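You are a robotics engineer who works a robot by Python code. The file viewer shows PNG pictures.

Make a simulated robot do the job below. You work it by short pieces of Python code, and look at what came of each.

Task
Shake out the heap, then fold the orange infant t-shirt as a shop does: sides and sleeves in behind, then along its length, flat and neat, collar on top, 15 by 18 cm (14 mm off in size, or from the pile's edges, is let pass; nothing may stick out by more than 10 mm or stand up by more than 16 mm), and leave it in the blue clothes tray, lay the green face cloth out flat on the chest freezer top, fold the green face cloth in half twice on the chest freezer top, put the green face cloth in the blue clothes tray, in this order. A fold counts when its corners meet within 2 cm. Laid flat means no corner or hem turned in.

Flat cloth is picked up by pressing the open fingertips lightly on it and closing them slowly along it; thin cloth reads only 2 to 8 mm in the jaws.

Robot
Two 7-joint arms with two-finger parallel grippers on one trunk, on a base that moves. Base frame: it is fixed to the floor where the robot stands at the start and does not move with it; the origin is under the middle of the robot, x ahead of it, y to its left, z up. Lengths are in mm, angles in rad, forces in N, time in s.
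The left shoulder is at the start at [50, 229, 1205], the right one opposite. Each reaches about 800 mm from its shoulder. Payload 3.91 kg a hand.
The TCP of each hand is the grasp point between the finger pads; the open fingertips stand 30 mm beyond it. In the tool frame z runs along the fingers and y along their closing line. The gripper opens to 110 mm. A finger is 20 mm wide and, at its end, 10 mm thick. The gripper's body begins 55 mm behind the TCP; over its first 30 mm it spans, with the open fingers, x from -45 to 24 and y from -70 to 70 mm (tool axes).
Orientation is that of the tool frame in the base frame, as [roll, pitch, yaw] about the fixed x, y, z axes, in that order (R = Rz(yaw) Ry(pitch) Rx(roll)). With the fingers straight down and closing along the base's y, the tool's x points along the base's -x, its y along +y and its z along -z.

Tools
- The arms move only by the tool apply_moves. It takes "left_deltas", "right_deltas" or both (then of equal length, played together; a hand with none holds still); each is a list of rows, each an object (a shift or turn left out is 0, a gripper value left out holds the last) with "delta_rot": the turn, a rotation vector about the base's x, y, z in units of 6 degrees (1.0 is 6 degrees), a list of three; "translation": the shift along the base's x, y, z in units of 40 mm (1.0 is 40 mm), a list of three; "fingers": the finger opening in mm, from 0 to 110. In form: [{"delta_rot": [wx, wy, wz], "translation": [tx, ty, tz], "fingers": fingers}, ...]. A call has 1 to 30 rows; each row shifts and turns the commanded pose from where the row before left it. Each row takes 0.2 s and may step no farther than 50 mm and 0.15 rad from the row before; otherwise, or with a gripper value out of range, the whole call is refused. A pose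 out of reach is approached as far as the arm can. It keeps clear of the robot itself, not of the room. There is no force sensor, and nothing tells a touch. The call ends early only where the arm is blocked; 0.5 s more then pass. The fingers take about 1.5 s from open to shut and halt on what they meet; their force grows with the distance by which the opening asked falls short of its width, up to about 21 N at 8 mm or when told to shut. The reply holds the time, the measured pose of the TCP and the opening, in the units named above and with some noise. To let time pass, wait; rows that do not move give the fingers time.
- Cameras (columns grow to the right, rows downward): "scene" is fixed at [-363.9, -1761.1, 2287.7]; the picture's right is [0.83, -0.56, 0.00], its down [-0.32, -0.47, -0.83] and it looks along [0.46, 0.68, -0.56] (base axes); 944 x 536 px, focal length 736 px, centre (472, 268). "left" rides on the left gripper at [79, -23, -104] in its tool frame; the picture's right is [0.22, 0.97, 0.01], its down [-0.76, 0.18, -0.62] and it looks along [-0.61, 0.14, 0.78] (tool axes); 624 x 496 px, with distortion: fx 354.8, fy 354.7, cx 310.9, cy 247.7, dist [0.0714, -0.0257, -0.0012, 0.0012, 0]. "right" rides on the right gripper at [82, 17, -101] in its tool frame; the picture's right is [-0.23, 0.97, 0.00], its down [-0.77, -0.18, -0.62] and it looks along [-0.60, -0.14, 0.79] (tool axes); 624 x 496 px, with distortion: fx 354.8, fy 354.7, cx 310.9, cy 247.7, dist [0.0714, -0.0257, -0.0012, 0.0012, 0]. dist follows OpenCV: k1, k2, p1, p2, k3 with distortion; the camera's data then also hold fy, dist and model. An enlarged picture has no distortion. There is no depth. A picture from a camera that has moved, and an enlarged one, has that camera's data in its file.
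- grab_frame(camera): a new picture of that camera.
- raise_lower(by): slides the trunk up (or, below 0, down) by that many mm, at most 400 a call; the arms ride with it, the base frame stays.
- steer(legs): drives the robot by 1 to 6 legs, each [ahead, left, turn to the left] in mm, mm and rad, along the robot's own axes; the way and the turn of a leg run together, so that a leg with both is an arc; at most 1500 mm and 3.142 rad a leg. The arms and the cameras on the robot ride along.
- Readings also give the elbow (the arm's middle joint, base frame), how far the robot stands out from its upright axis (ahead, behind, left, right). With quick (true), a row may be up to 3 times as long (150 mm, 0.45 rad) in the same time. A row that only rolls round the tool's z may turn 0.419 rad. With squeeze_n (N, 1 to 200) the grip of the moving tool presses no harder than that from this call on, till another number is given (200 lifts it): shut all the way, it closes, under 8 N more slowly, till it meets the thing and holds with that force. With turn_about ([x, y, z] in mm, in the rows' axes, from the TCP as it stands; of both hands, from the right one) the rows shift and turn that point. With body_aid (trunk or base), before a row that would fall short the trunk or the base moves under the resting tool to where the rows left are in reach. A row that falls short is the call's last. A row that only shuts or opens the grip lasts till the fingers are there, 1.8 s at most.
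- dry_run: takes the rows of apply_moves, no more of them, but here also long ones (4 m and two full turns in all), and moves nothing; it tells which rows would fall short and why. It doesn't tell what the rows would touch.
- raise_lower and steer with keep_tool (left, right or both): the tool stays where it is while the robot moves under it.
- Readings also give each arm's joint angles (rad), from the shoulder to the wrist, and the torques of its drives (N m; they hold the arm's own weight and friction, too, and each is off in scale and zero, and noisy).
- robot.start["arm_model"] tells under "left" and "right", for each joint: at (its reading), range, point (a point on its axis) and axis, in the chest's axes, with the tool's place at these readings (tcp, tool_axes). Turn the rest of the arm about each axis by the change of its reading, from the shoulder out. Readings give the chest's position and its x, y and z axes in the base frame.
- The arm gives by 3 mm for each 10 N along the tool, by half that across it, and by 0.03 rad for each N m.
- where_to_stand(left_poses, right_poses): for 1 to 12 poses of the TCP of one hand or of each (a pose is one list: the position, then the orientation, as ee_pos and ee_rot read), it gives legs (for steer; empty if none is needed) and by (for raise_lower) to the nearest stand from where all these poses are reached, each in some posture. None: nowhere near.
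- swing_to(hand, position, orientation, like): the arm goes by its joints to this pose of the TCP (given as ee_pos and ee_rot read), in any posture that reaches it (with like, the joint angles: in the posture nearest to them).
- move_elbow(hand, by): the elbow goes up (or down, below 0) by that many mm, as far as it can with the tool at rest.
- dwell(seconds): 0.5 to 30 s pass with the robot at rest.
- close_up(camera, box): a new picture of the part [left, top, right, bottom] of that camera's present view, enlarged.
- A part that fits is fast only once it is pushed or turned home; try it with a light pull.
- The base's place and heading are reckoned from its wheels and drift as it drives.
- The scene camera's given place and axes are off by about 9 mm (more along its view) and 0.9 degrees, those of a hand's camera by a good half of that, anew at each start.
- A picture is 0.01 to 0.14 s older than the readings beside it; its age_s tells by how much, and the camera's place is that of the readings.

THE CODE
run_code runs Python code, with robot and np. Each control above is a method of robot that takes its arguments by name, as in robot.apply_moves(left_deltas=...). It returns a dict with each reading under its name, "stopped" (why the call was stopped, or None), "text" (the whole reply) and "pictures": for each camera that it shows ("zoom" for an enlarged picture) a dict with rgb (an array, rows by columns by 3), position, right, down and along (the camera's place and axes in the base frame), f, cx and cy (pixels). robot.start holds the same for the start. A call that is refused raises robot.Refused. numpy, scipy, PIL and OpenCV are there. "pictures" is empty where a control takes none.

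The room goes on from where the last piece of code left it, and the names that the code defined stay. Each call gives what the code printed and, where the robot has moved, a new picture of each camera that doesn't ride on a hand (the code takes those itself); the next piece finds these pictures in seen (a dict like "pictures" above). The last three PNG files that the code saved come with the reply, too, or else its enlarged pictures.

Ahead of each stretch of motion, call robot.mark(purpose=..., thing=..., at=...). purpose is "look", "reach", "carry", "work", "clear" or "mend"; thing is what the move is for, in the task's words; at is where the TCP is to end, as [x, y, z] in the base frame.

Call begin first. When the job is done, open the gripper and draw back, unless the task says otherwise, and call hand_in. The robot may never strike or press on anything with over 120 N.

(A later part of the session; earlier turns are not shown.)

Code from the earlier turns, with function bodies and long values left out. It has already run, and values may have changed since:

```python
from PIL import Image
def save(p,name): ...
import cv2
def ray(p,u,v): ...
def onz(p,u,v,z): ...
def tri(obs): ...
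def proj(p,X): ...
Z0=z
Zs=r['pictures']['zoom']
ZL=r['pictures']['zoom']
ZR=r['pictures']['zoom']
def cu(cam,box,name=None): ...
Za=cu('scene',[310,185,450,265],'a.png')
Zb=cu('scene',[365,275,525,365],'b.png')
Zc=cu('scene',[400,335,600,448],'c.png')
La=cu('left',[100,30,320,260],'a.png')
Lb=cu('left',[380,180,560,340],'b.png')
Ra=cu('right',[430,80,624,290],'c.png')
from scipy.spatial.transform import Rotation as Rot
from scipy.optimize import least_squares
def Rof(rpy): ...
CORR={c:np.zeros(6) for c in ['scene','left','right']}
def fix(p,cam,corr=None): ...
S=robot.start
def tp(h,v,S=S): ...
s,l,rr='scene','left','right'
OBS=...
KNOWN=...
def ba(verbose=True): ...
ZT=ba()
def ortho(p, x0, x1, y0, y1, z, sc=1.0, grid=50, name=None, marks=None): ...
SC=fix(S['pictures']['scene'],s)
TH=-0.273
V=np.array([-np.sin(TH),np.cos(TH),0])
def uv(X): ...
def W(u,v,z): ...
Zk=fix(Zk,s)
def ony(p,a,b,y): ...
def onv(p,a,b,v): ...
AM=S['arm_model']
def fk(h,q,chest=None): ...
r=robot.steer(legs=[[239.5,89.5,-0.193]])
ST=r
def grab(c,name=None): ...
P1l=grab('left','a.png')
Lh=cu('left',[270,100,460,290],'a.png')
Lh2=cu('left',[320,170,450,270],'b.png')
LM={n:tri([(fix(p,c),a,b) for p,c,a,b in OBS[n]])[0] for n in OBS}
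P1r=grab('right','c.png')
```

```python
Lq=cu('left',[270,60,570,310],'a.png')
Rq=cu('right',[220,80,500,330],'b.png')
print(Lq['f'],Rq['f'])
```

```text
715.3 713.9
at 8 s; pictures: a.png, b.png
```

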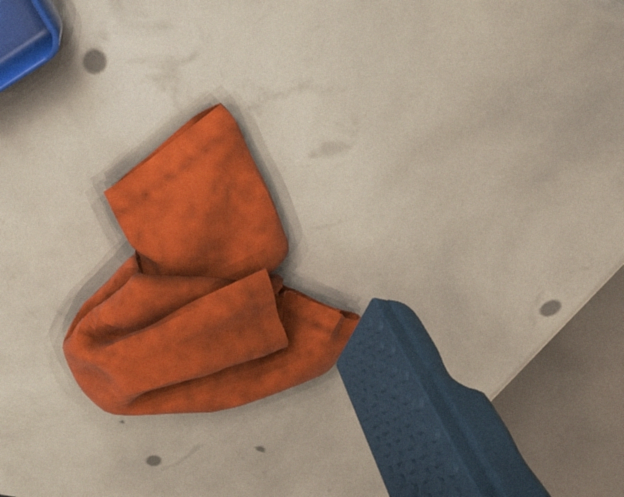

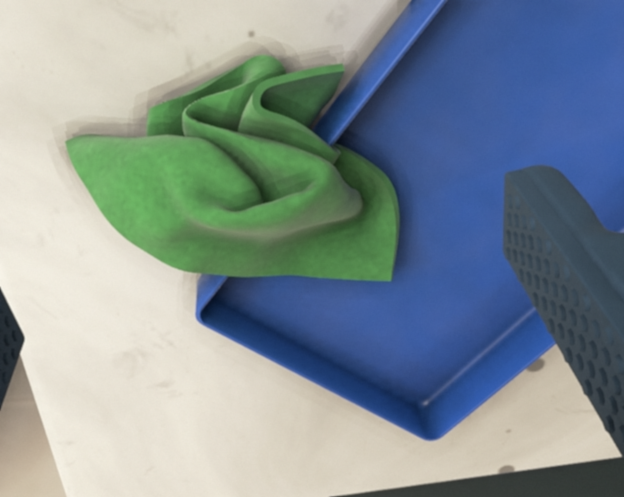

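```python
def Rz(a): return Rot.from_rotvec([0,0,a]).as_matrix()
DR={0:np.zeros(3),1:np.zeros(3)}; CUR=1; PIV=np.array([170.,50,0])
def T_of(d):  # reported -> freezer frame
    R=Rz(-TH)@Rz(d[2]); t=Rz(-TH)@(PIV+np.array([d[0],d[1],0]))-R@PIV
    return R,t
def F(p,corr=None,dr=None):
    cam=p['cam']; q=fix(p,cam,None if corr is None else corr[cam])
    st=0 if cam=='scene' else p['st']
    R,t=T_of((DR if dr is None else dr)[st])
    for k in ('right','down','along'): q[k]=R@q[k]
    q['position']=R@q['position']+t
    return q
def cu(cam,box,name=None):
    p=robot.close_up(camera=cam,box=box)['pictures']['zoom']; p['cam']=cam; p['st']=CUR
    if name: save(p,name)
    return p
def grab(c,name=None):
    p=robot.grab_frame(camera=c)['pictures'][c]; p['cam']=c; p['st']=CUR
    if name: save(p,name)
    return p
for p in (Z0,Zs,Za,Zb,Zc): p['cam']='scene'; p['st']=0
for p in (P0left,ZL,La,Lb): p['cam']='left'; p['st']=0
for p in (P0right,ZR,Ra): p['cam']='right'; p['st']=0
for p in (P1l,Lh,Lh2,Lq): p['cam']='left'; p['st']=1
for p in (P1r,Rq): p['cam']='right'; p['st']=1
O={n:[(p,a,b) for p,c,a,b in v] for n,v in OBS.items()}
O['sp4']+=[(Lq,95,61.5)]; O['sp3']+=[(Lq,550,307.5)]
O['sp5']=[(Zs,779,188),(Lq,153.5,460.5)]; O['sp6']=[(Zs,624,116),(Lq,260,449)]; O['sp8']=[(Zs,741,251),(Lq,122,422)]
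O['s1']+=[(Lq,221,104)]; O['s2']+=[(Lq,105,192)]; O['tFL']+=[(Lq,59,49)]
O['sp2']+=[(Rq,251,34)]; O['g1']+=[(Rq,66,143)]; O['g2']+=[(Rq,391,280)]; O['g3']+=[(Rq,343,66)]; O['tNR']+=[(Rq,198,318)]
O['tFR']=[(Zb,871,194),(Rq,431,439)]
O['sp9']=[(Z0,587,241.5),(Rq,507,470)]; O['sp10']=[(Zb,882,167),(Rq,508,431)]
FLAT=['sp1','sp2','sp3','sp4','sp5','sp6','sp8','sp10']
del O['sp9']
KN=[(p,a,b,Rz(-TH)@X,sg) for p,c,a,b,X,sg in KNOWN]
ZOBS=[]
def T3(obs): return tri([(F(p),a,b) for p,a,b in obs])
def ba(verbose=True):
    global ZT
    names=list(O); cams=['scene','left','right']; sts=[k for k in DR if k!=0]; n0=19+3*len(sts)
    X0=[T3(O[n])[0] for n in names]
    x0=np.r_[np.concatenate([CORR[c] for c in cams]),ZT,np.concatenate([DR[k] for k in sts]),np.ravel(X0)]
    def perp(p,u,v,X):
        o,d=ray(p,u,v); return np.cross(X-o,d)
    def unpack(x):
        C={c:x[6*i:6*i+6] for i,c in enumerate(cams)}; D={0:np.zeros(3)}
        for i,k in enumerate(sts): D[k]=x[19+3*i:22+3*i]
        return C,D
    def f(x):
        C,D=unpack(x); zt=x[18]; X=x[n0:].reshape(-1,3); res=[]; cache={}
        def G(p):
            if id(p) not in cache: cache[id(p)]=F(p,C,D)
            return cache[id(p)]
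        res+=list(C['scene']/np.array([.01,.01,.01,6,6,12]))
        for c in cams[1:]: res+=list(C[c]/np.array([.006,.006,.006,3,3,5]))
        for k in sts: res+=list(D[k]/np.array([10,10,.02]))
        for n,Xn in zip(names,X):
            for p,u,v in O[n]: res+=list(perp(G(p),u,v,Xn)/(1.0 if p['cam']=='scene' else 2.0))
            if n in FLAT: res.append((Xn[2]-zt)/0.3)
        for p,u,v,Xk,sg in KN: res+=list(perp(G(p),u,v,Xk)/sg)
        for zo,sg in ZOBS: res.append((zt-zo)/sg)
        return np.array(res)
    sol=least_squares(f,x0,x_scale=np.r_[np.tile([.01,.01,.01,5,5,5],3),5,np.tile([5,5,.01],len(sts)),np.ones(len(x0)-n0)*5],loss='soft_l1',max_nfev=15)
    C,D=unpack(sol.x); CORR.update(C); DR.update(D); ZT=sol.x[18]
    if verbose:
        print({c:(np.degrees(CORR[c][:3]).round(2),CORR[c][3:].round(1)) for c in cams},'ztop',ZT,sol.cost,DR)
        for n in names: print(n,T3(O[n]))
ba()
print('A',T3([(Zs,305,228),(Lh2,355,137)]),T3([(Zs,305,228),(Lh2,355,137),(ZL,378,369)]))
print('A2',T3([(Zs,380,158),(Lh2,410,320)]))
print('B',T3([(Zs,301,156),(Lh2,584,252),(ZL,484,403)]))
Image.fromarray(np.hstack([ortho(F(Lh),560,880,160,460,865,2.2),ortho(F(Zs),560,880,160,460,865,2.2)])).save('o.png')
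```

```text
{'scene': (array([0.66, 0.41, 0.06]), array([ 0.3,  0.7, -1.4])), 'left': (array([-0.14, -0.01, -0.25]), array([ 1.3, -0.3,  1.8])), 'right': (array([ 0.55,  0.18, -0.49]), array([-5.7, -0.3, -0.8]))} ztop 846.6013537615281 11.240565976997624 {0: array([0., 0., 0.]), 1: array([ 4.84651977e+00, -8.56420136e-01, -1.59660438e-03])}
tNL (array([464.9,  -8.5, 885.8]), [0.8, 1.5, 0.8])
tFL (array([590.4, 154. , 884.7]), [0.6, 1.0, 1.0, 1.3])
tNR (array([ 736.5, -220.6,  886.4]), [0.2, 0.7, 0.6])
sp1 (array([ 490.6, -177.1,  847.5]), [0.3, 0.3])
sp2 (array([ 576.6, -178. ,  848.3]), [0.1, 0.4, 0.4])
sp3 (array([633.9, 512.3, 848.9]), [0.8, 0.8, 0.9])
sp4 (array([596.7, 175.5, 847.9]), [1.0, 1.2, 1.2])
g1 (array([ 628.1, -289. ,  852.1]), [0.6, 1.0, 0.4])
g2 (array([ 717.3, -100.3,  885.3]), [0.3, 0.3, 0.4])
g3 (array([ 591.6, -131.3,  868.3]), [0.1, 0.3, 0.3])
s1 (array([593.3, 247.8, 849.8]), [0.2, 0.1, 0.1])
s2 (array([662.1, 206.2, 855.7]), [0.4, 0.4, 0.7])
s3 (array([681.5, 393.1, 857.2]), [1.7, 1.7])
h (array([470.8, -28. , 821.6]), [1.0, 0.5, 0.6])
sp5 (array([864.9, 328.2, 845.7]), [0.1, 0.1])
sp6 (array([822.4, 400.9, 845.8]), [0.3, 0.3])
sp8 (array([835.2, 288.8, 845.8]), [0.1, 0.1])
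tFR (array([858. , -62.3, 889.6]), [0.8, 0.8])
sp10 (array([895.6,  11.2, 849.2]), [0.6, 0.6])
A (array([661.1, 307.6, 881.4]), [0.3, 0.3]) (array([661. , 307.2, 881.9]), [0.5, 0.2, 0.3])
A2 (array([704.1, 348.5, 881.2]), [1.0, 1.0])
B (array([682. , 394.5, 856.5]), [1.5, 0.9, 2.1])
at 8 s; pictures: o.png
```

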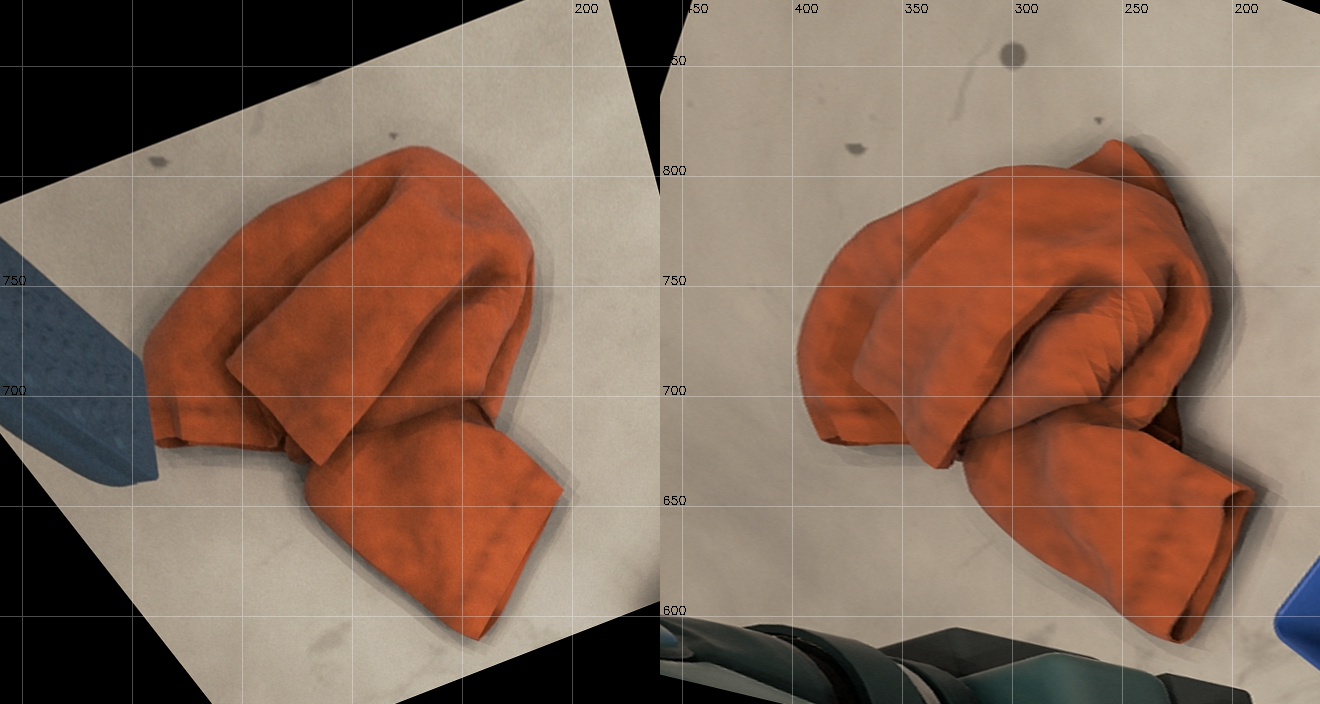

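```python
from scipy.interpolate import PchipInterpolator
from scipy.spatial.transform import Slerp
def meas(h,r=None):
    r=ST if r is None else r
    R,t=T_of(DR[CUR]); return R@np.array(r[h+'_ee_pos'])+t, R@Rof(r[h+'_ee_rot'])
def elbow(h,r=None):
    r=ST if r is None else r
    R,t=T_of(DR[CUR]); return R@np.array(r[h+'_elbow'])+t
CMD={}; FING={'left':110.,'right':110.}
def sync(hs=('left','right')):
    for h in hs: CMD[h]=(np.array(ST[h+'_ee_pos'],float),Rof(ST[h+'_ee_rot']))
def cmd(h):
    R,t=T_of(DR[CUR]); return R@CMD[h][0]+t, R@CMD[h][1]
sync()
def ori(cam_deg,tilt_deg=0,tilt_bear=0):
    # fingers down, camera (tool x) at bearing cam_deg; then fingers tilted toward tilt_bear
    a=np.radians(cam_deg); x=np.array([np.cos(a),np.sin(a),0]); z=np.array([0,0,-1.]); R=np.stack([x,np.cross(z,x),z],1)
    b=np.radians(tilt_bear); ax=np.cross(z,[np.cos(b),np.sin(b),0])
    return Rot.from_rotvec(ax*np.radians(tilt_deg)).as_matrix()@R
def tipat(p,R): return np.array(p,float)-30*R[:,2]
def plan(wps,v=40,w=0.13,ease=True,vmax=49,wmax=0.148):
    Rw,t=T_of(DR[CUR]); hs=list(wps); K=len(wps[hs[0]]); P={};Q={};G={}
    for h in hs:
        assert len(wps[h])==K
        P[h]=[CMD[h][0]];Q[h]=[CMD[h][1]];G[h]=[FING[h]]
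        for wp in wps[h]:
            wp=list(wp)+[None]*(3-len(wp))
            P[h].append(P[h][-1] if wp[0] is None else Rw.T@(np.array(wp[0],float)-t))
            Q[h].append(Q[h][-1] if wp[1] is None else Rw.T@wp[1]); G[h].append(G[h][-1] if wp[2] is None else wp[2])
    vs=np.broadcast_to(v,K)
    c=[max([0.3]+[max(np.linalg.norm(P[h][k+1]-P[h][k])/vs[k],Rot.from_matrix(Q[h][k+1]@Q[h][k].T).magnitude()/w) for h in hs]) for k in range(K)]
    sk=np.r_[0,np.cumsum(c)]; N=int(np.ceil(sk[-1]))+(1 if ease and sk[-1]>2 else 0)
    while True:
        wt=np.ones(N)
        if ease and N>2: wt[0]=wt[-1]=0.5
        ss=np.clip(np.r_[0,np.cumsum(wt)]/wt.sum()*sk[-1],0,sk[-1]); rows={}; ok=True; path={}
        for h in hs:
            pp=PchipInterpolator(sk,np.array(P[h]))(ss); qq=Slerp(sk,Rot.from_matrix(np.array(Q[h])))(ss); gg=np.interp(ss,sk,G[h])
            dp=np.diff(pp,axis=0); dw=(qq[1:]*qq[:-1].inv()).as_rotvec()
            if np.linalg.norm(dp,axis=1).max()>vmax or np.linalg.norm(dw,axis=1).max()>wmax: ok=False
            rows[h]=[dict(translation=(dp[i]/40).tolist(),delta_rot=(dw[i]/np.radians(6)).tolist(),fingers=float(gg[i+1])) for i in range(N)]
            path[h]=(pp,qq.as_matrix(),gg)
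        if ok: return rows,path
        N+=1
def report():
    for h in ('left','right'):
        p,R=meas(h); pc,Rc=cmd(h)
        print(h,'tcp',p.round(1),'err',(p-pc).round(1),'rot',round(Rot.from_matrix(R@Rc.T).magnitude(),3),'w',ST[h+'_gripper_width'],'elb',elbow(h).round(),'q',ST[h+'_joint angles'],'tq',ST[h+'_joint torques'])
    print('t',ST['clock'],'chest z',ST['chest position'][2])
def dry(v=40,w=0.13,**wps):
    rows,_=plan(wps,v,w); n=len(next(iter(rows.values())))
    if n>30: rows,_=plan(wps,np.array(v)*n/27,w*n/27,vmax=999,wmax=9)
    t=robot.dry_run(**{h+'_deltas':rows[h] for h in rows})['text']; print(n,'rows:',t); return t
def go(v=40,w=0.13,ease=True,opts={},quiet=False,**wps):
    global ST
    rows,path=plan(wps,v,w,ease); N=len(next(iter(rows.values()))); nch=int(np.ceil(N/30)); per=int(np.ceil(N/nch))
    for i in range(0,N,per):
        j=min(N,i+per)
        ST=robot.apply_moves(**{h+'_deltas':rows[h][i:j] for h in rows},**opts)
        for h in rows: CMD[h]=(path[h][0][j],path[h][1][j]); FING[h]=float(path[h][2][j])
        if ST['stopped']:
            print('STOPPED',ST['stopped']); print(ST['text']); sync(list(rows)); report(); return False
    if not quiet: report()
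    return True
RB=ori(-90)
pre=tipat([696,381,900],RB)
wl=[([630,290,1060],ori(-130),80),(pre,RB,50)]
print(cmd('left'))
t=dry(left=wl+[(tipat([696,381,846],RB),RB,50)])
if 'every row' in t:
    robot.mark(purpose='reach',thing='orange infant t-shirt',at=W(*tipat([696,381,846],RB)).tolist())
    go(left=wl)
    P2=grab('left','a.png')
```

```text
(array([ 569.71415049,  172.36301129, 1142.4       ]), array([[-9.89819866e-01, -1.42322709e-01, -9.38297909e-04],
       [-1.42325801e-01,  9.89798355e-01,  6.52549222e-03],
       [-5.42101086e-20,  6.59260583e-03, -9.99978269e-01]]))
14 rows: every row is in reach
left tcp [696.2 380.9 930.1] err [ 0.2 -0.1  0.1] rot 0.006 w 49.7 elb [ 430.  509. 1171.] q [1.452, 0.532, -1.649, 1.18, -1.611, 1.408, -1.056] tq [15.41, 0.12, 6.04, -0.41, -0.03, 0.0, 0.1]
right tcp [ 549.8 -187.  1148.2] err [-0.3  1.   0.2] rot 0.0 w 110.0 elb [ 382. -400. 1206.] q [1.468, 1.302, -0.976, 2.091, -1.34, 2.007, -2.309] tq [7.69, 1.13, 5.85, -1.03, 0.04, -0.13, -0.11]
t 11.8 chest z 1205.2
at 12 s; pictures: scene, a.png
```

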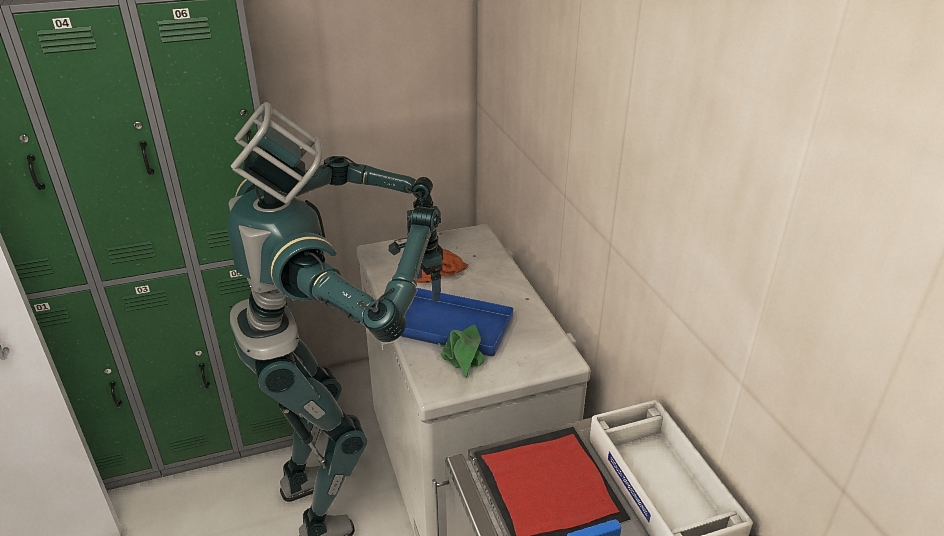

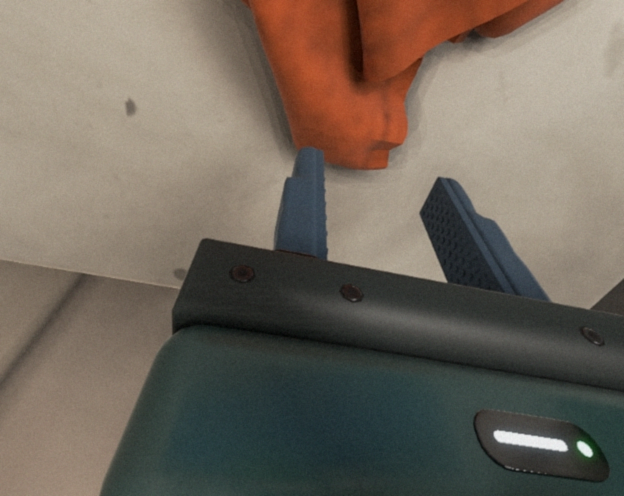

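```python
def foot(h,tip,R,wd):
    out=[]
    for sg in (1,-1):
        out.append(np.array([np.array(tip)+R@np.array([x,sg*y,0]) for x,y in ((10,wd/2),(-10,wd/2),(-10,wd/2+10),(10,wd/2+10))]))
    return out
def draw(p,polys,name,col=(0,255,255),closed=True):
    im=np.ascontiguousarray(p['rgb'].copy()); q=F(p)
    for pl in polys: cv2.polylines(im,[(proj(q,pl)*16).astype(np.int32)],closed,col,1,cv2.LINE_AA,4)
    Image.fromarray(im).save(name)
Z2=cu('left',[230,0,510,220])
draw(Z2,foot('left',[696,381,852],RB,50),'a.png')
print(T3([(Lq,260,449),(P2,130,106)]),T3([(Lq,260,449),(P2,130,106),(Zs,624,116)]))
print(T3([(Lh2,584,252),(P2,386,167)]))
```

```text
(array([814. , 392.2, 857.1]), [1.6, 1.6]) (array([819.4, 396.3, 848.9]), [2.3, 2.2, 1.3])
(array([680.6, 391.8, 859.6]), [1.6, 1.6])
at 12 s; pictures: a.png
```

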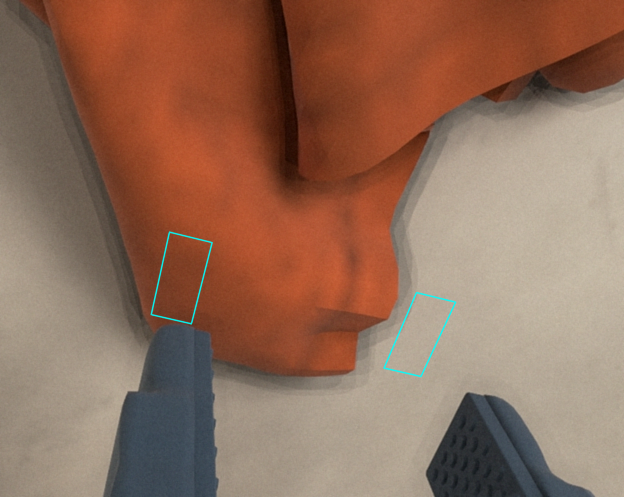

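```python
go(left=[(tipat([696,378,853],RB),RB,50)],v=25)
go(left=[(tipat([696,378,848],RB),RB,50)],v=10)
Z3=cu('left',[230,60,510,280],'a.png')
```

```text
left tcp [695.8 377.9 883. ] err [-0.2 -0.1  0. ] rot 0.006 w 49.7 elb [ 432.  499. 1148.] q [1.372, 0.497, -1.667, 1.119, -1.644, 1.328, -1.073] tq [15.46, 1.05, 5.38, 0.08, -0.1, -0.03, 0.14]
right tcp [ 550.  -187.1 1148.2] err [-0.1  0.9  0.2] rot 0.002 w 110.0 elb [ 382. -400. 1206.] q [1.468, 1.302, -0.976, 2.091, -1.34, 2.007, -2.309] tq [7.77, 1.08, 5.84, -1.0, 0.02, -0.16, -0.13]
t 12.5 chest z 1205.2
left tcp [696.5 377.8 880.4] err [ 0.5 -0.2  2.4] rot 0.004 w 49.5 elb [ 432.  498. 1146.] q [1.368, 0.492, -1.669, 1.11, -1.646, 1.321, -1.075] tq [13.38, 1.14, 4.87, 0.06, -0.12, -0.06, 0.13]
right tcp [ 549.5 -187.1 1148.3] err [-0.6  0.9  0.3] rot 0.0 w 110.0 elb [ 382. -400. 1206.] q [1.468, 1.302, -0.976, 2.091, -1.34, 2.007, -2.309] tq [7.62, 1.18, 5.82, -0.94, 0.03, -0.15, -0.11]
t 13.0 chest z 1205.3
at 13 s; pictures: scene, a.png
```

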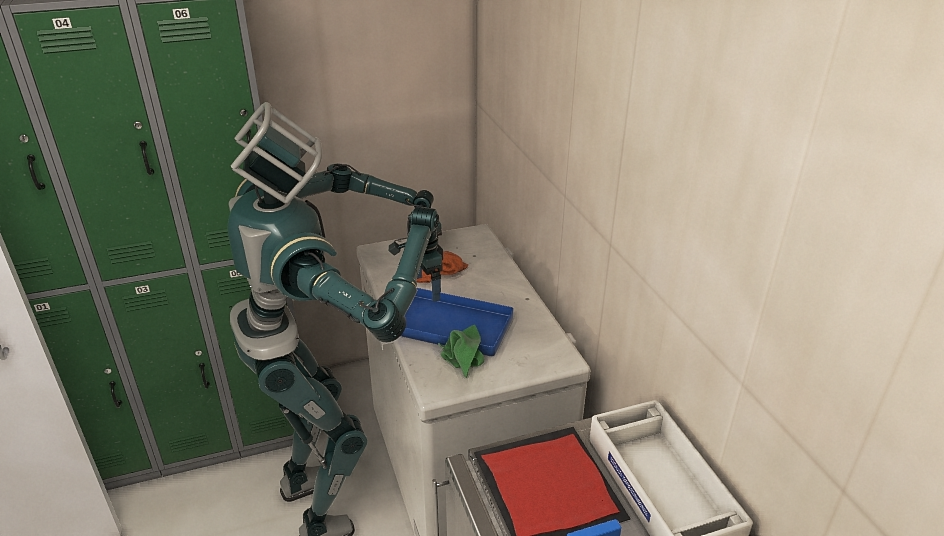

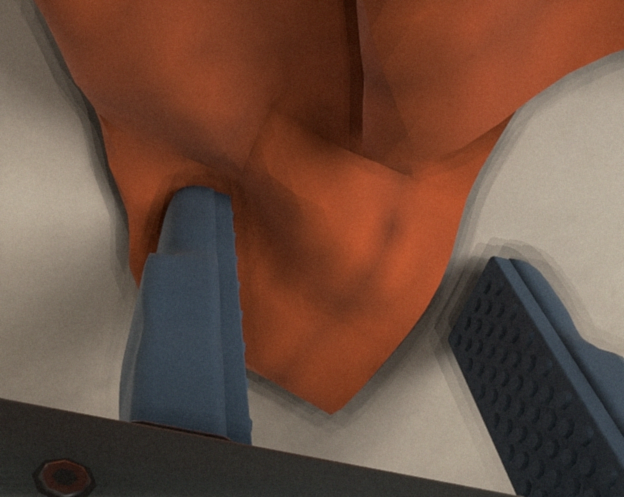

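```python
def fingers(n=8,opts={},**tg):
    global ST
    rows={h+'_deltas':[dict(fingers=float(FING[h]+(w-FING[h])*(i+1)/n)) for i in range(n)] for h,w in tg.items()}
    ST=robot.apply_moves(**rows,**opts)
    for h,w in tg.items(): FING[h]=float(w)
    if ST['stopped']: print('STOPPED',ST['stopped'])
    report()
robot.mark(purpose='work',thing='orange infant t-shirt',at=W(696,378,878).tolist())
fingers(8,left=0)
Z3=cu('left',[230,60,510,280],'a.png')
```

```text
left tcp [696.4 377.7 880.2] err [ 0.4 -0.3  2.2] rot 0.005 w 4.4 elb [ 432.  498. 1146.] q [1.368, 0.496, -1.67, 1.119, -1.653, 1.316, -1.066] tq [13.39, 1.26, 4.28, 0.36, 0.03, 0.21, 0.16]
right tcp [ 549.5 -187.1 1148.3] err [-0.6  0.9  0.3] rot 0.0 w 110.0 elb [ 382. -400. 1206.] q [1.468, 1.302, -0.976, 2.091, -1.34, 2.007, -2.309] tq [7.74, 1.13, 5.84, -1.05, 0.04, -0.12, -0.11]
t 17.2 chest z 1205.2
at 17 s; pictures: scene, a.png
```

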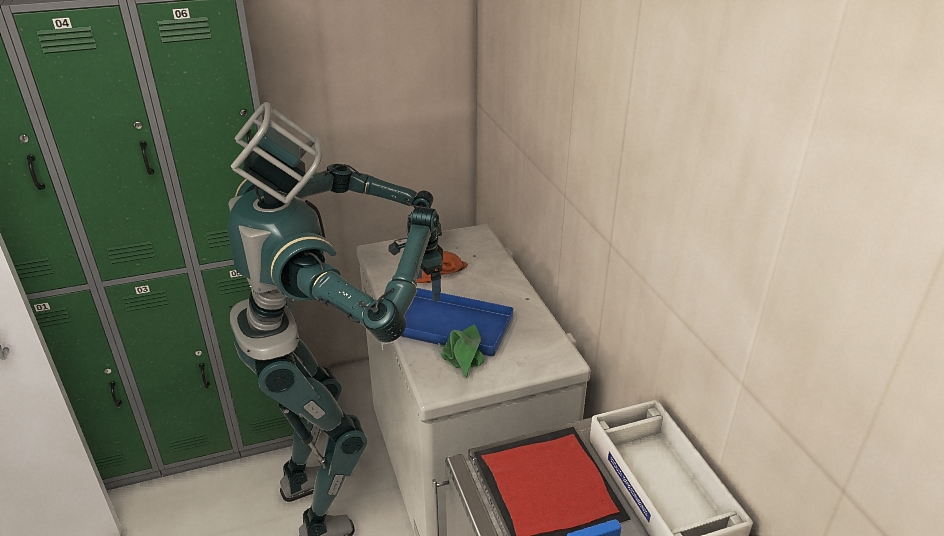

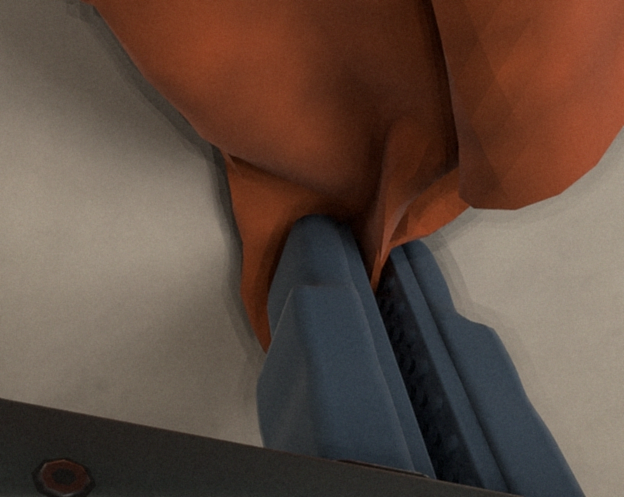

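```python
ZOBS.append((849.0,1.0))
RLh=ori(-90,45,0)
Rr0=ori(50,82,50)
wl=[(tipat([700,368,930],RB),RB),(tipat([735,330,1120],ori(-90,20,0)),ori(-90,20,0)),(tipat([770,300,1310],RLh),RLh)]
wr=[([552,-170,1150],ori(155,10,50),100),([565,-60,1150],ori(100,42,50),85),([590,90,1150],Rr0,70)]
t=dry(left=wl,right=wr)
if 'every row' in t:
    robot.mark(purpose='work',thing='orange infant t-shirt',at=W(*wl[-1][0]).tolist())
    go(left=wl,right=wr)
    P3r=grab('right','a.png'); P3l=grab('left','b.png'); Z4=cu('scene',[380,130,560,300],'c.png')
```

```text
23 rows: every row is in reach
left tcp [ 748.4  300.2 1330.8] err [-0.4  0.2 -0.4] rot 0.004 w 4.2 elb [ 414.  484. 1336.] q [2.033, 0.454, -1.433, 1.306, -1.777, 1.415, -0.834] tq [14.26, 0.37, 5.98, -1.75, -0.58, -0.51, 0.12]
right tcp [ 590.    90.6 1150. ] err [-0.   0.6  0. ] rot 0.006 w 69.7 elb [ 430. -339. 1087.] q [0.862, 0.941, -0.942, 2.468, -2.8, 0.768, 0.935] tq [8.47, 3.12, 5.86, 1.66, -0.42, -0.85, -0.16]
t 22.4 chest z 1205.1
at 23 s; pictures: scene, a.png, b.png, c.png
```

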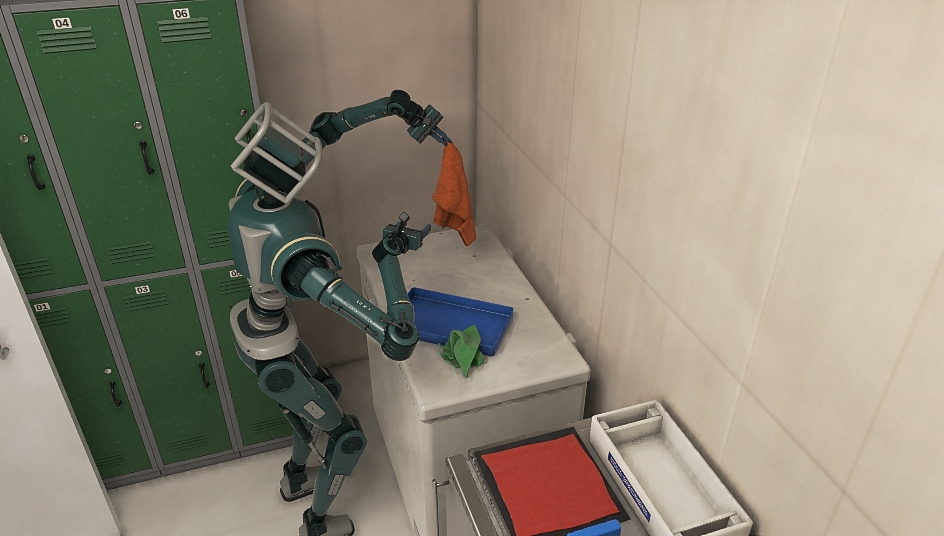

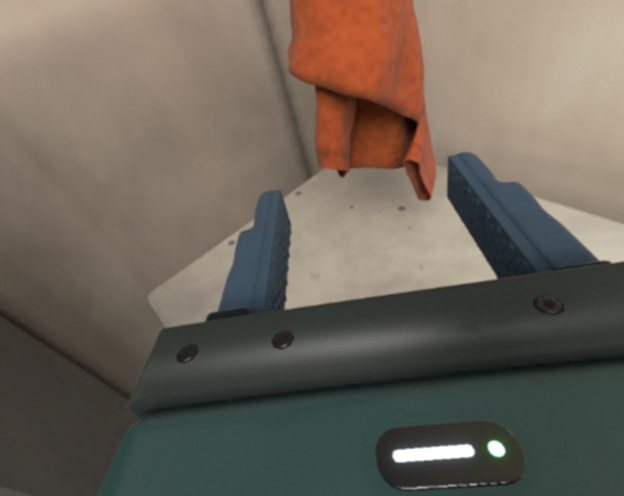

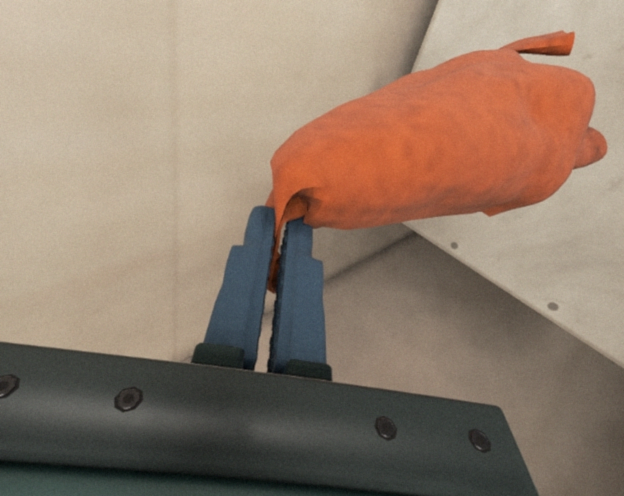

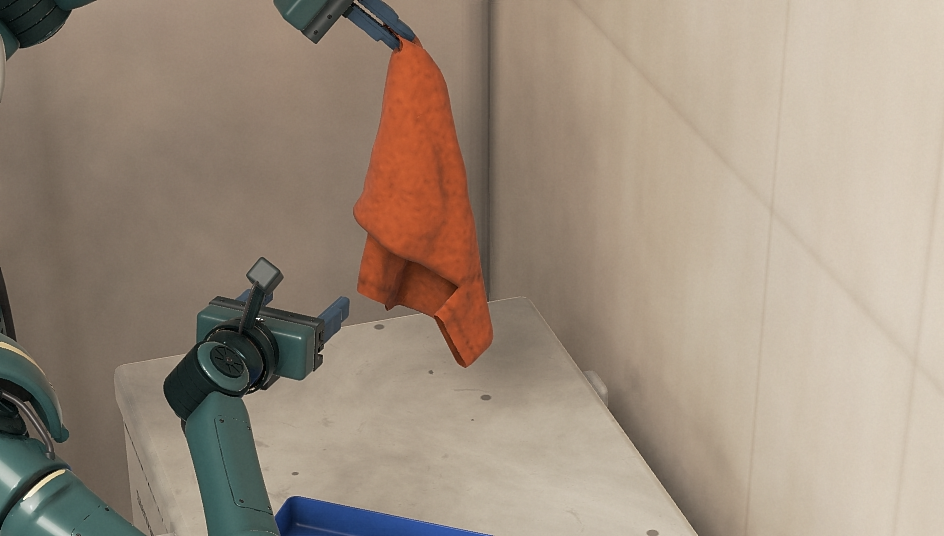

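```python
Z5=cu('scene',[420,135,490,200]); Z6=cu('scene',[420,190,490,252])
Image.fromarray(np.vstack([Z5['rgb'][:,200:750],Z6['rgb'][:,200:750]])).save('a.png')
R5=cu('right',[260,0,460,210],'b.png')
L5=cu('left',[240,0,624,300],'c.png')
print('lowest',T3([(Z4,465,366),(P3r,427,199),(P3l,573,42)]))
print('left bump',T3([(Z4,353,211),(P3r,290,66)]))
print('left low',T3([(Z4,358,290),(P3r,318,167)]))
print('small tip',T3([(Z4,388,310),(P3r,342,177)]))
```

```text
lowest (array([792.9, 214.6, 970.5]), [8.1, 5.9, 13.2])
left bump (array([ 696. ,  269. , 1148.1]), [1.8, 1.8])
left low (array([ 700.2,  269.3, 1052.7]), [1.7, 1.7])
small tip (array([ 735.9,  279. , 1015.6]), [1.6, 1.6])
at 25 s; pictures: a.png, b.png, c.png
```

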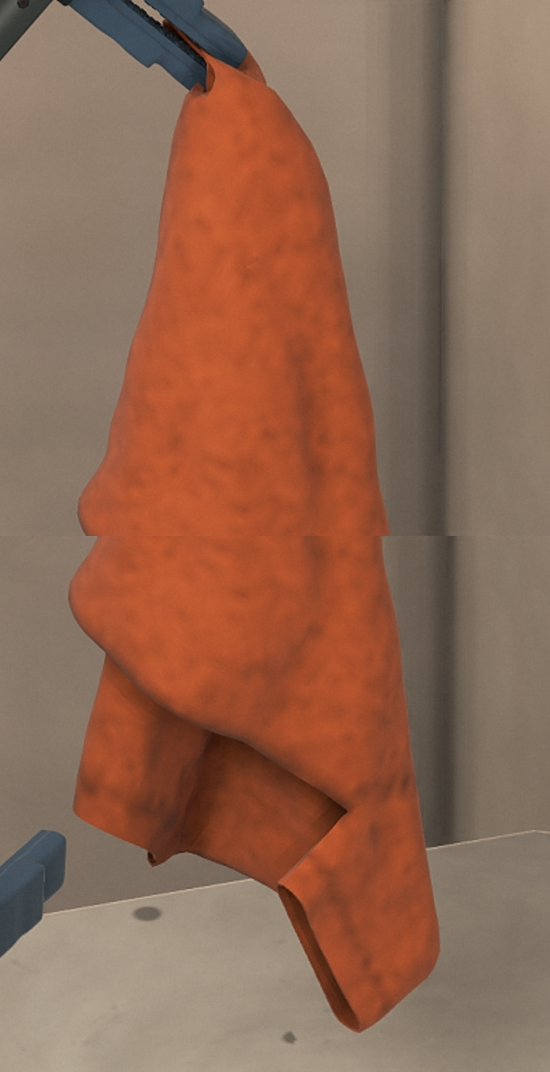

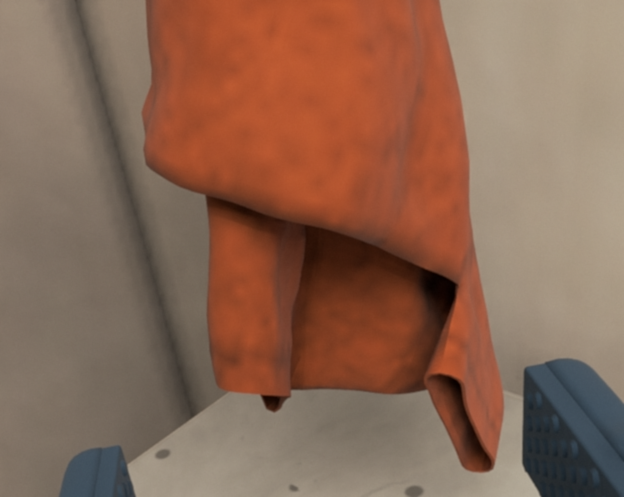

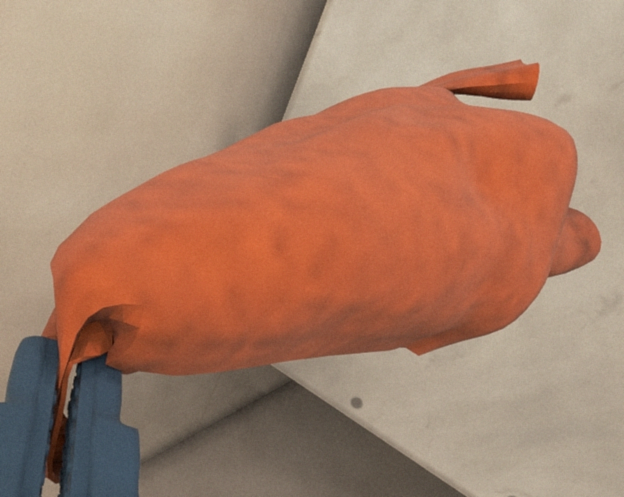

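```python
L6=cu('left',[440,120,624,260],'a.png'); R6=cu('right',[270,0,370,100],'b.png')
for a,b in ((142,115),(146,150),(150,165)): print(T3([(L5,417,352),(R5,a,b)]))
print('armpit',T3([(Z6,545,272),(R5,462,283)]))
print('sleeve a',T3([(Z6,480,350),(R5,428,377)]),T3([(Z6,480,350),(R5,428,377),(L5,530,98)]))
print('sleeve b',T3([(Z6,557,494),(R5,484,471)]))
print('bump',T3([(Z6,270,62),(R5,146,158)]),T3([(Z6,270,62),(R5,146,158),(L5,520,316)]))
```

```text
(array([ 728.3,  316.5, 1144.3]), [1.8, 1.8])
(array([ 730.6,  322.5, 1130.1]), [1.8, 1.8])
(array([ 732. ,  325. , 1123.4]), [2.3, 2.3])
armpit (array([ 785.4,  211.6, 1070.7]), [1.9, 1.9])
sleeve a (array([ 758.2,  207.3, 1044.6]), [2.8, 2.8]) (array([ 766.3,  222.7, 1034.3]), [4.6, 7.3, 4.7])
sleeve b (array([788.3, 201.8, 978.2]), [4.1, 4.1])
bump (array([ 693.9,  267.2, 1147.3]), [0.7, 0.7]) (array([ 702.7,  285.5, 1139.3]), [4.4, 3.6, 1.8])
at 25 s; pictures: a.png, b.png
```

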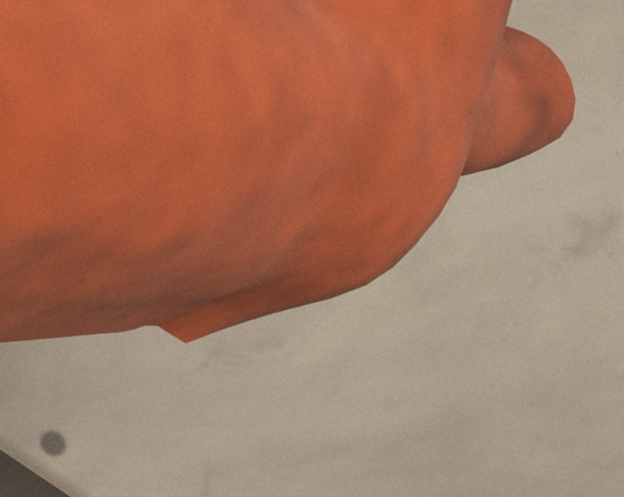

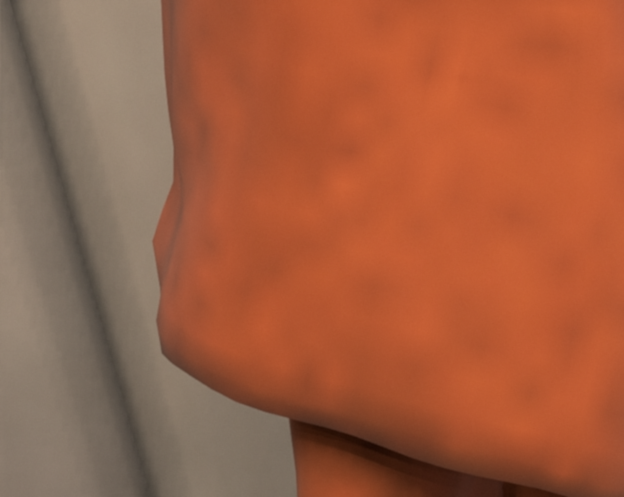

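```python
RL2=ori(55,15,0)
wl=[(tipat([700,300,1245],RL2),RL2)]
t=dry(left=wl)
if 'every row' in t:
    robot.mark(purpose='work',thing='orange infant t-shirt',at=W(*wl[-1][0]).tolist())
    go(left=wl,w=0.14)
    P4r=grab('right','a.png'); P4l=grab('left','b.png'); Z4=cu('scene',[380,140,530,290],'c.png')
```

```text
21 rows: every row is in reach
left tcp [ 691.9  300.1 1274. ] err [-0.3  0.1  0. ] rot 0.003 w 4.0 elb [ 428.  466. 1328.] q [1.991, 0.384, -1.415, 1.166, -1.487, 1.801, 1.632] tq [14.17, -0.52, 5.55, -1.67, -0.22, -0.12, 0.08]
right tcp [ 589.9   90.6 1149.9] err [-0.1  0.6 -0.1] rot 0.006 w 69.7 elb [ 430. -339. 1087.] q [0.864, 0.942, -0.944, 2.47, -2.796, 0.768, 0.934] tq [8.4, 2.45, 5.81, 1.72, -0.53, -0.72, -0.12]
t 29.0 chest z 1204.5
at 30 s; pictures: scene, a.png, b.png, c.png
```

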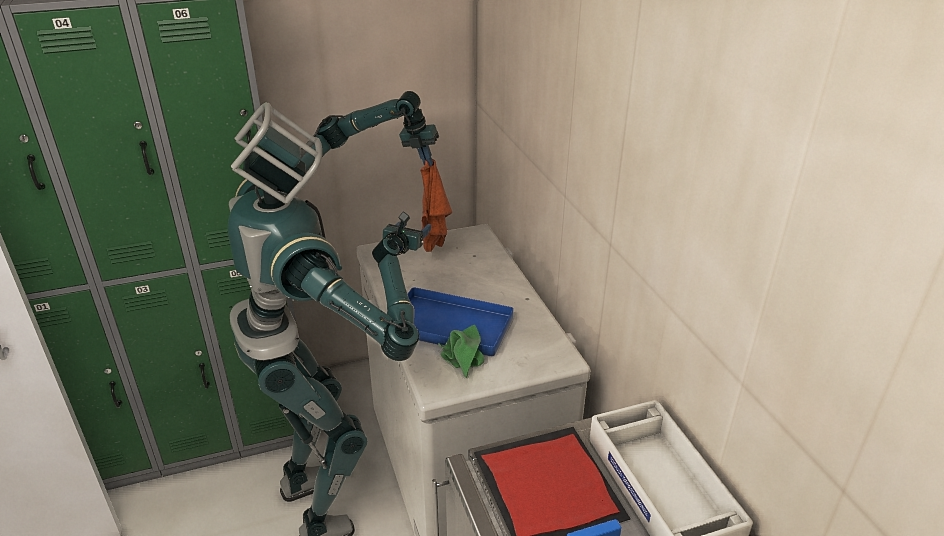

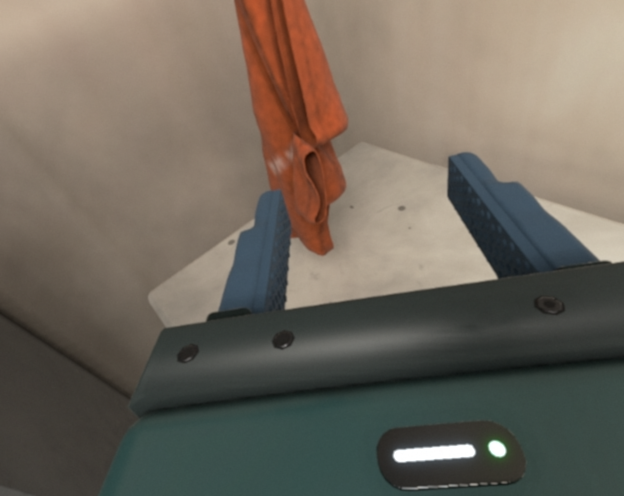

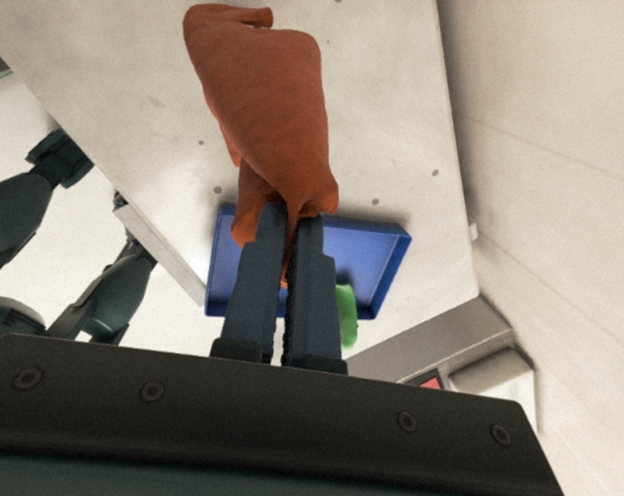

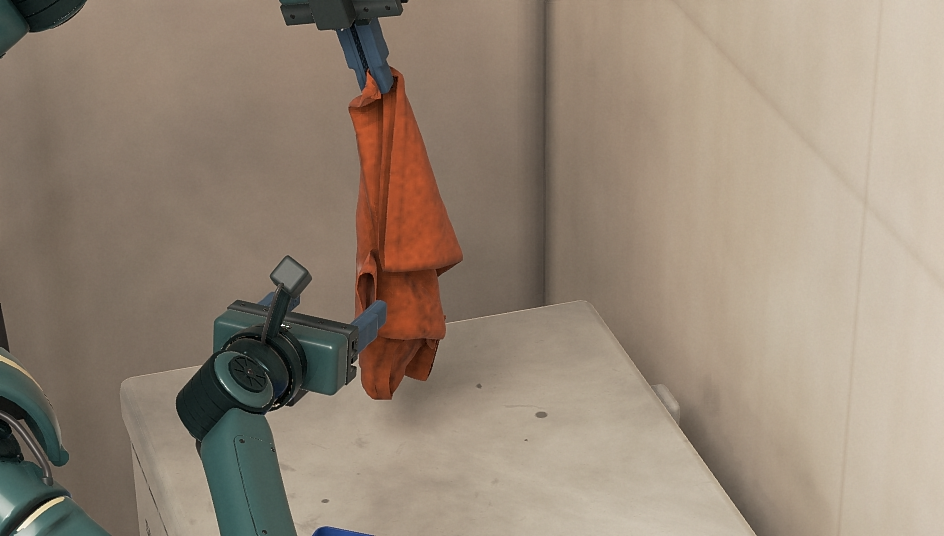

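```python
Z5=cu('scene',[405,155,470,205]); Z6=cu('scene',[405,203,470,253])
Image.fromarray(np.vstack([Z5['rgb'][:,200:750],Z6['rgb'][:,200:750]])).save('a.png')
R5=cu('right',[220,0,400,140],'b.png'); R6=cu('right',[230,115,400,260],'c.png')
```

```text
at 31 s; pictures: a.png, b.png, c.png
```

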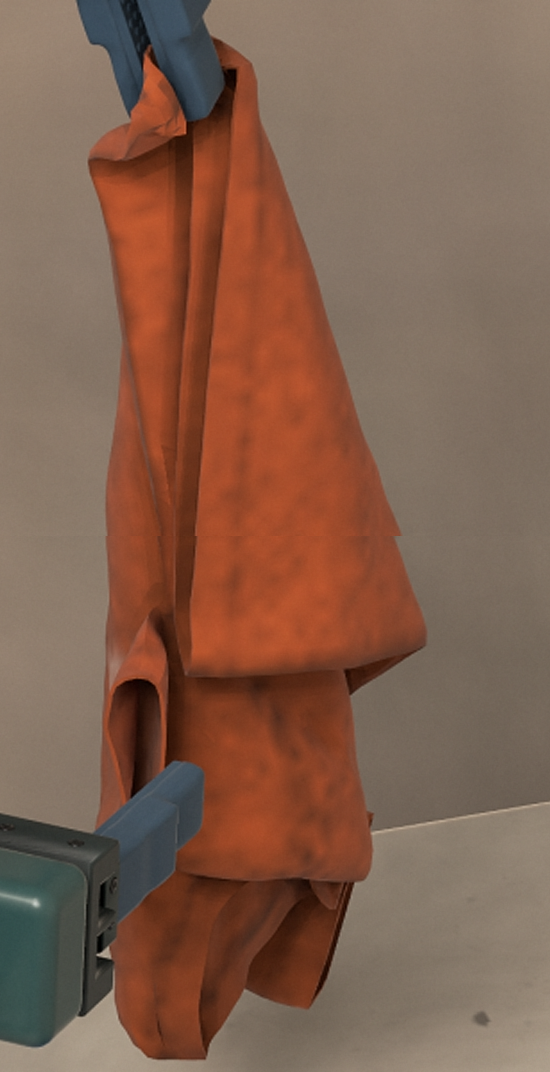

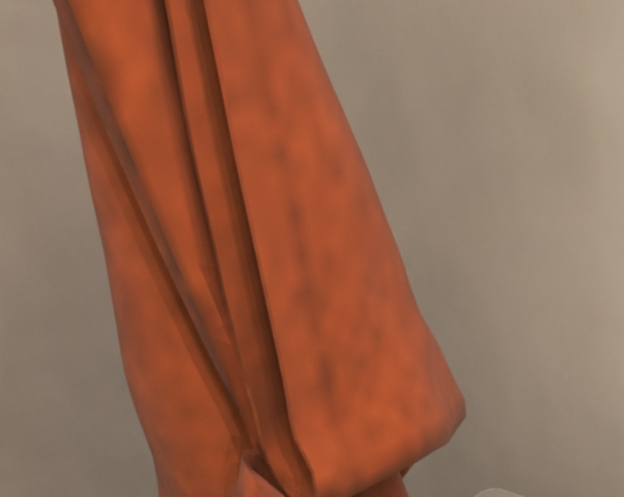

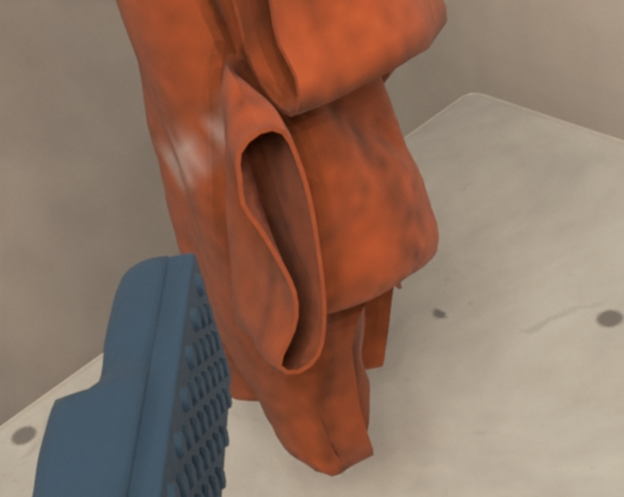

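```python
A=T3([(Z6,390,141),(R6,294,114)]); print('A',A)
print('bump',T3([(Z6,626,105),(R6,446,14)]))
print('hem outer',T3([(Z5,400,490),(R5,240,200)]),T3([(Z5,402,450),(R5,228,130)]))
print('armpit B side',T3([(Z6,355,80),(R6,226,65)]))
print('sleeve top',T3([(Z6,340,141),(R6,268,131)]))
print('collar low',T3([(Z6,406,520),(R6,374,455)]))
print('other sleeve',T3([(Z6,512,472),(R6,384,366)]))
print('tip',meas('left')[0]+30*meas('left')[1][:,2])
R7=cu('right',[255,135,315,195],'a.png'); L7=cu('left',[170,0,350,130],'b.png'); L8=cu('left',[200,130,370,310],'c.png')
```

```text
A (array([ 681.2,  249. , 1089. ]), [1.4, 1.4])
bump (array([ 767.4,  282.1, 1067.9]), [0.8, 0.8])
hem outer (array([ 678.5,  236.5, 1159.5]), [7.9, 7.9]) (array([ 679. ,  235.6, 1172.7]), [7.4, 7.4])
armpit B side (array([ 674.4,  263. , 1103.3]), [0.6, 0.6])
sleeve top (array([ 660.7,  231.3, 1101.6]), [0.8, 0.8])
collar low (array([691.4, 268.7, 940.1]), [5.1, 5.1])
other sleeve (array([740. , 316.2, 921. ]), [4.9, 4.9])
tip [ 699.62317044  300.06173831 1244.99995507]
at 31 s; pictures: a.png, b.png, c.png
```

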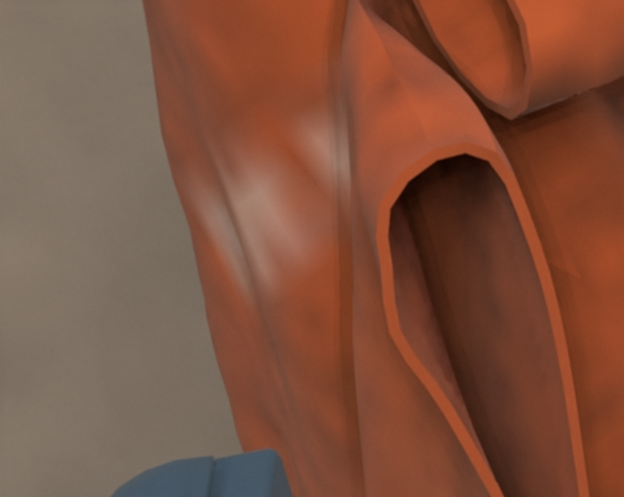

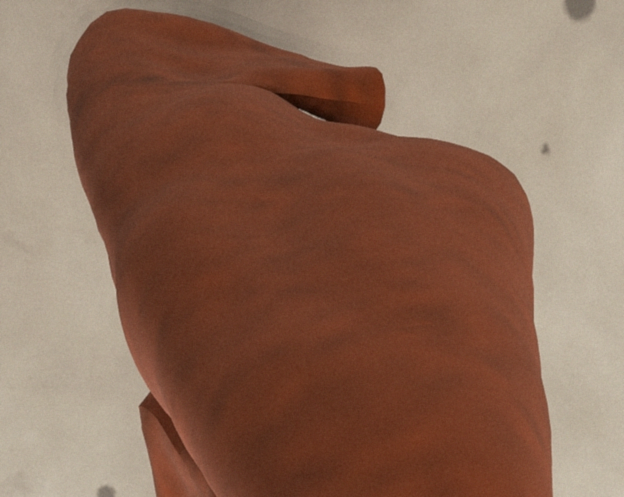

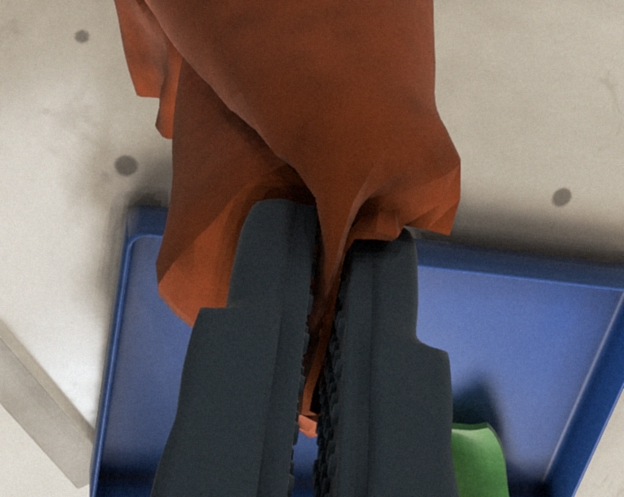

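```python
RA=ori(30,76,30)
RA=RA@Rz(np.radians(-12))
print(RA.round(2))
edge=np.array([683,256,1116.])
tipc=edge+RA[:,1]*14-RA[:,2]*55
wr=[(tipat(tipc,RA),RA,44)]
t=dry(right=wr)
if 'every row' in t:
    robot.mark(purpose='reach',thing='orange infant t-shirt',at=W(*edge).tolist())
    go(right=wr,v=30)
    P5r=grab('right','a.png'); R8=cu('right',[220,30,460,260],'b.png'); Z7=cu('scene',[400,175,480,235],'c.png')
```

```text
[[ 0.1   0.53  0.84]
 [ 0.3  -0.82  0.49]
 [ 0.95  0.2  -0.24]]
4 rows: right hand would fall short: row 2, 3, 4 (row 2: joint 5 at its end (1 is at the shoulder); short by 19.0 mm and 0.052 rad; another posture of the arm reaches the last pose; with body_aid the robot looks for a place from which the rows are in reach)
at 31 s; pictures: scene
```

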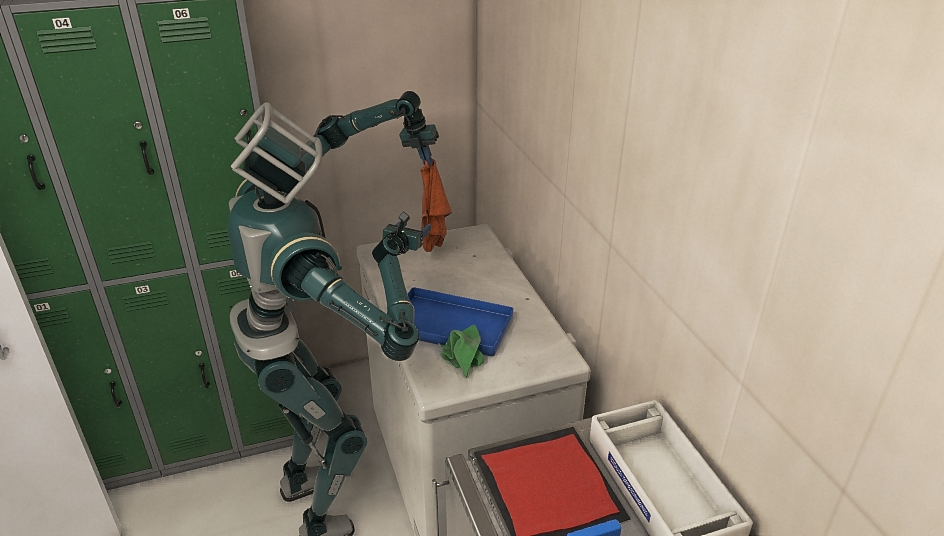

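```python
tipL=np.array([700,300,1245.]); tipL2=np.array([700,300,1260.])
for da in (20,28):
  for pit in (76,68):
    RA=ori(28+da,pit,28+da)@Rz(np.radians(-12))
    edge=tipL2+Rz(np.radians(da))@(np.array([683,256,1116.])-tipL)
    tipc=edge+RA[:,1]*14-RA[:,2]*55
    RL3=Rz(np.radians(da))@RL2
    print(da,pit,end=' ')
    dry(right=[(tipat(tipc,RA),RA,44),(tipat(tipc+85*RA[:,2],RA),RA,44)],left=[(tipat(tipL2,RL3),RL3)]*2)
```

```text
20 76 6 rows: every row is in reach
20 68 7 rows: every row is in reach
28 76 7 rows: every row is in reach
28 68 7 rows: every row is in reach
at 31 s; pictures: scene
```

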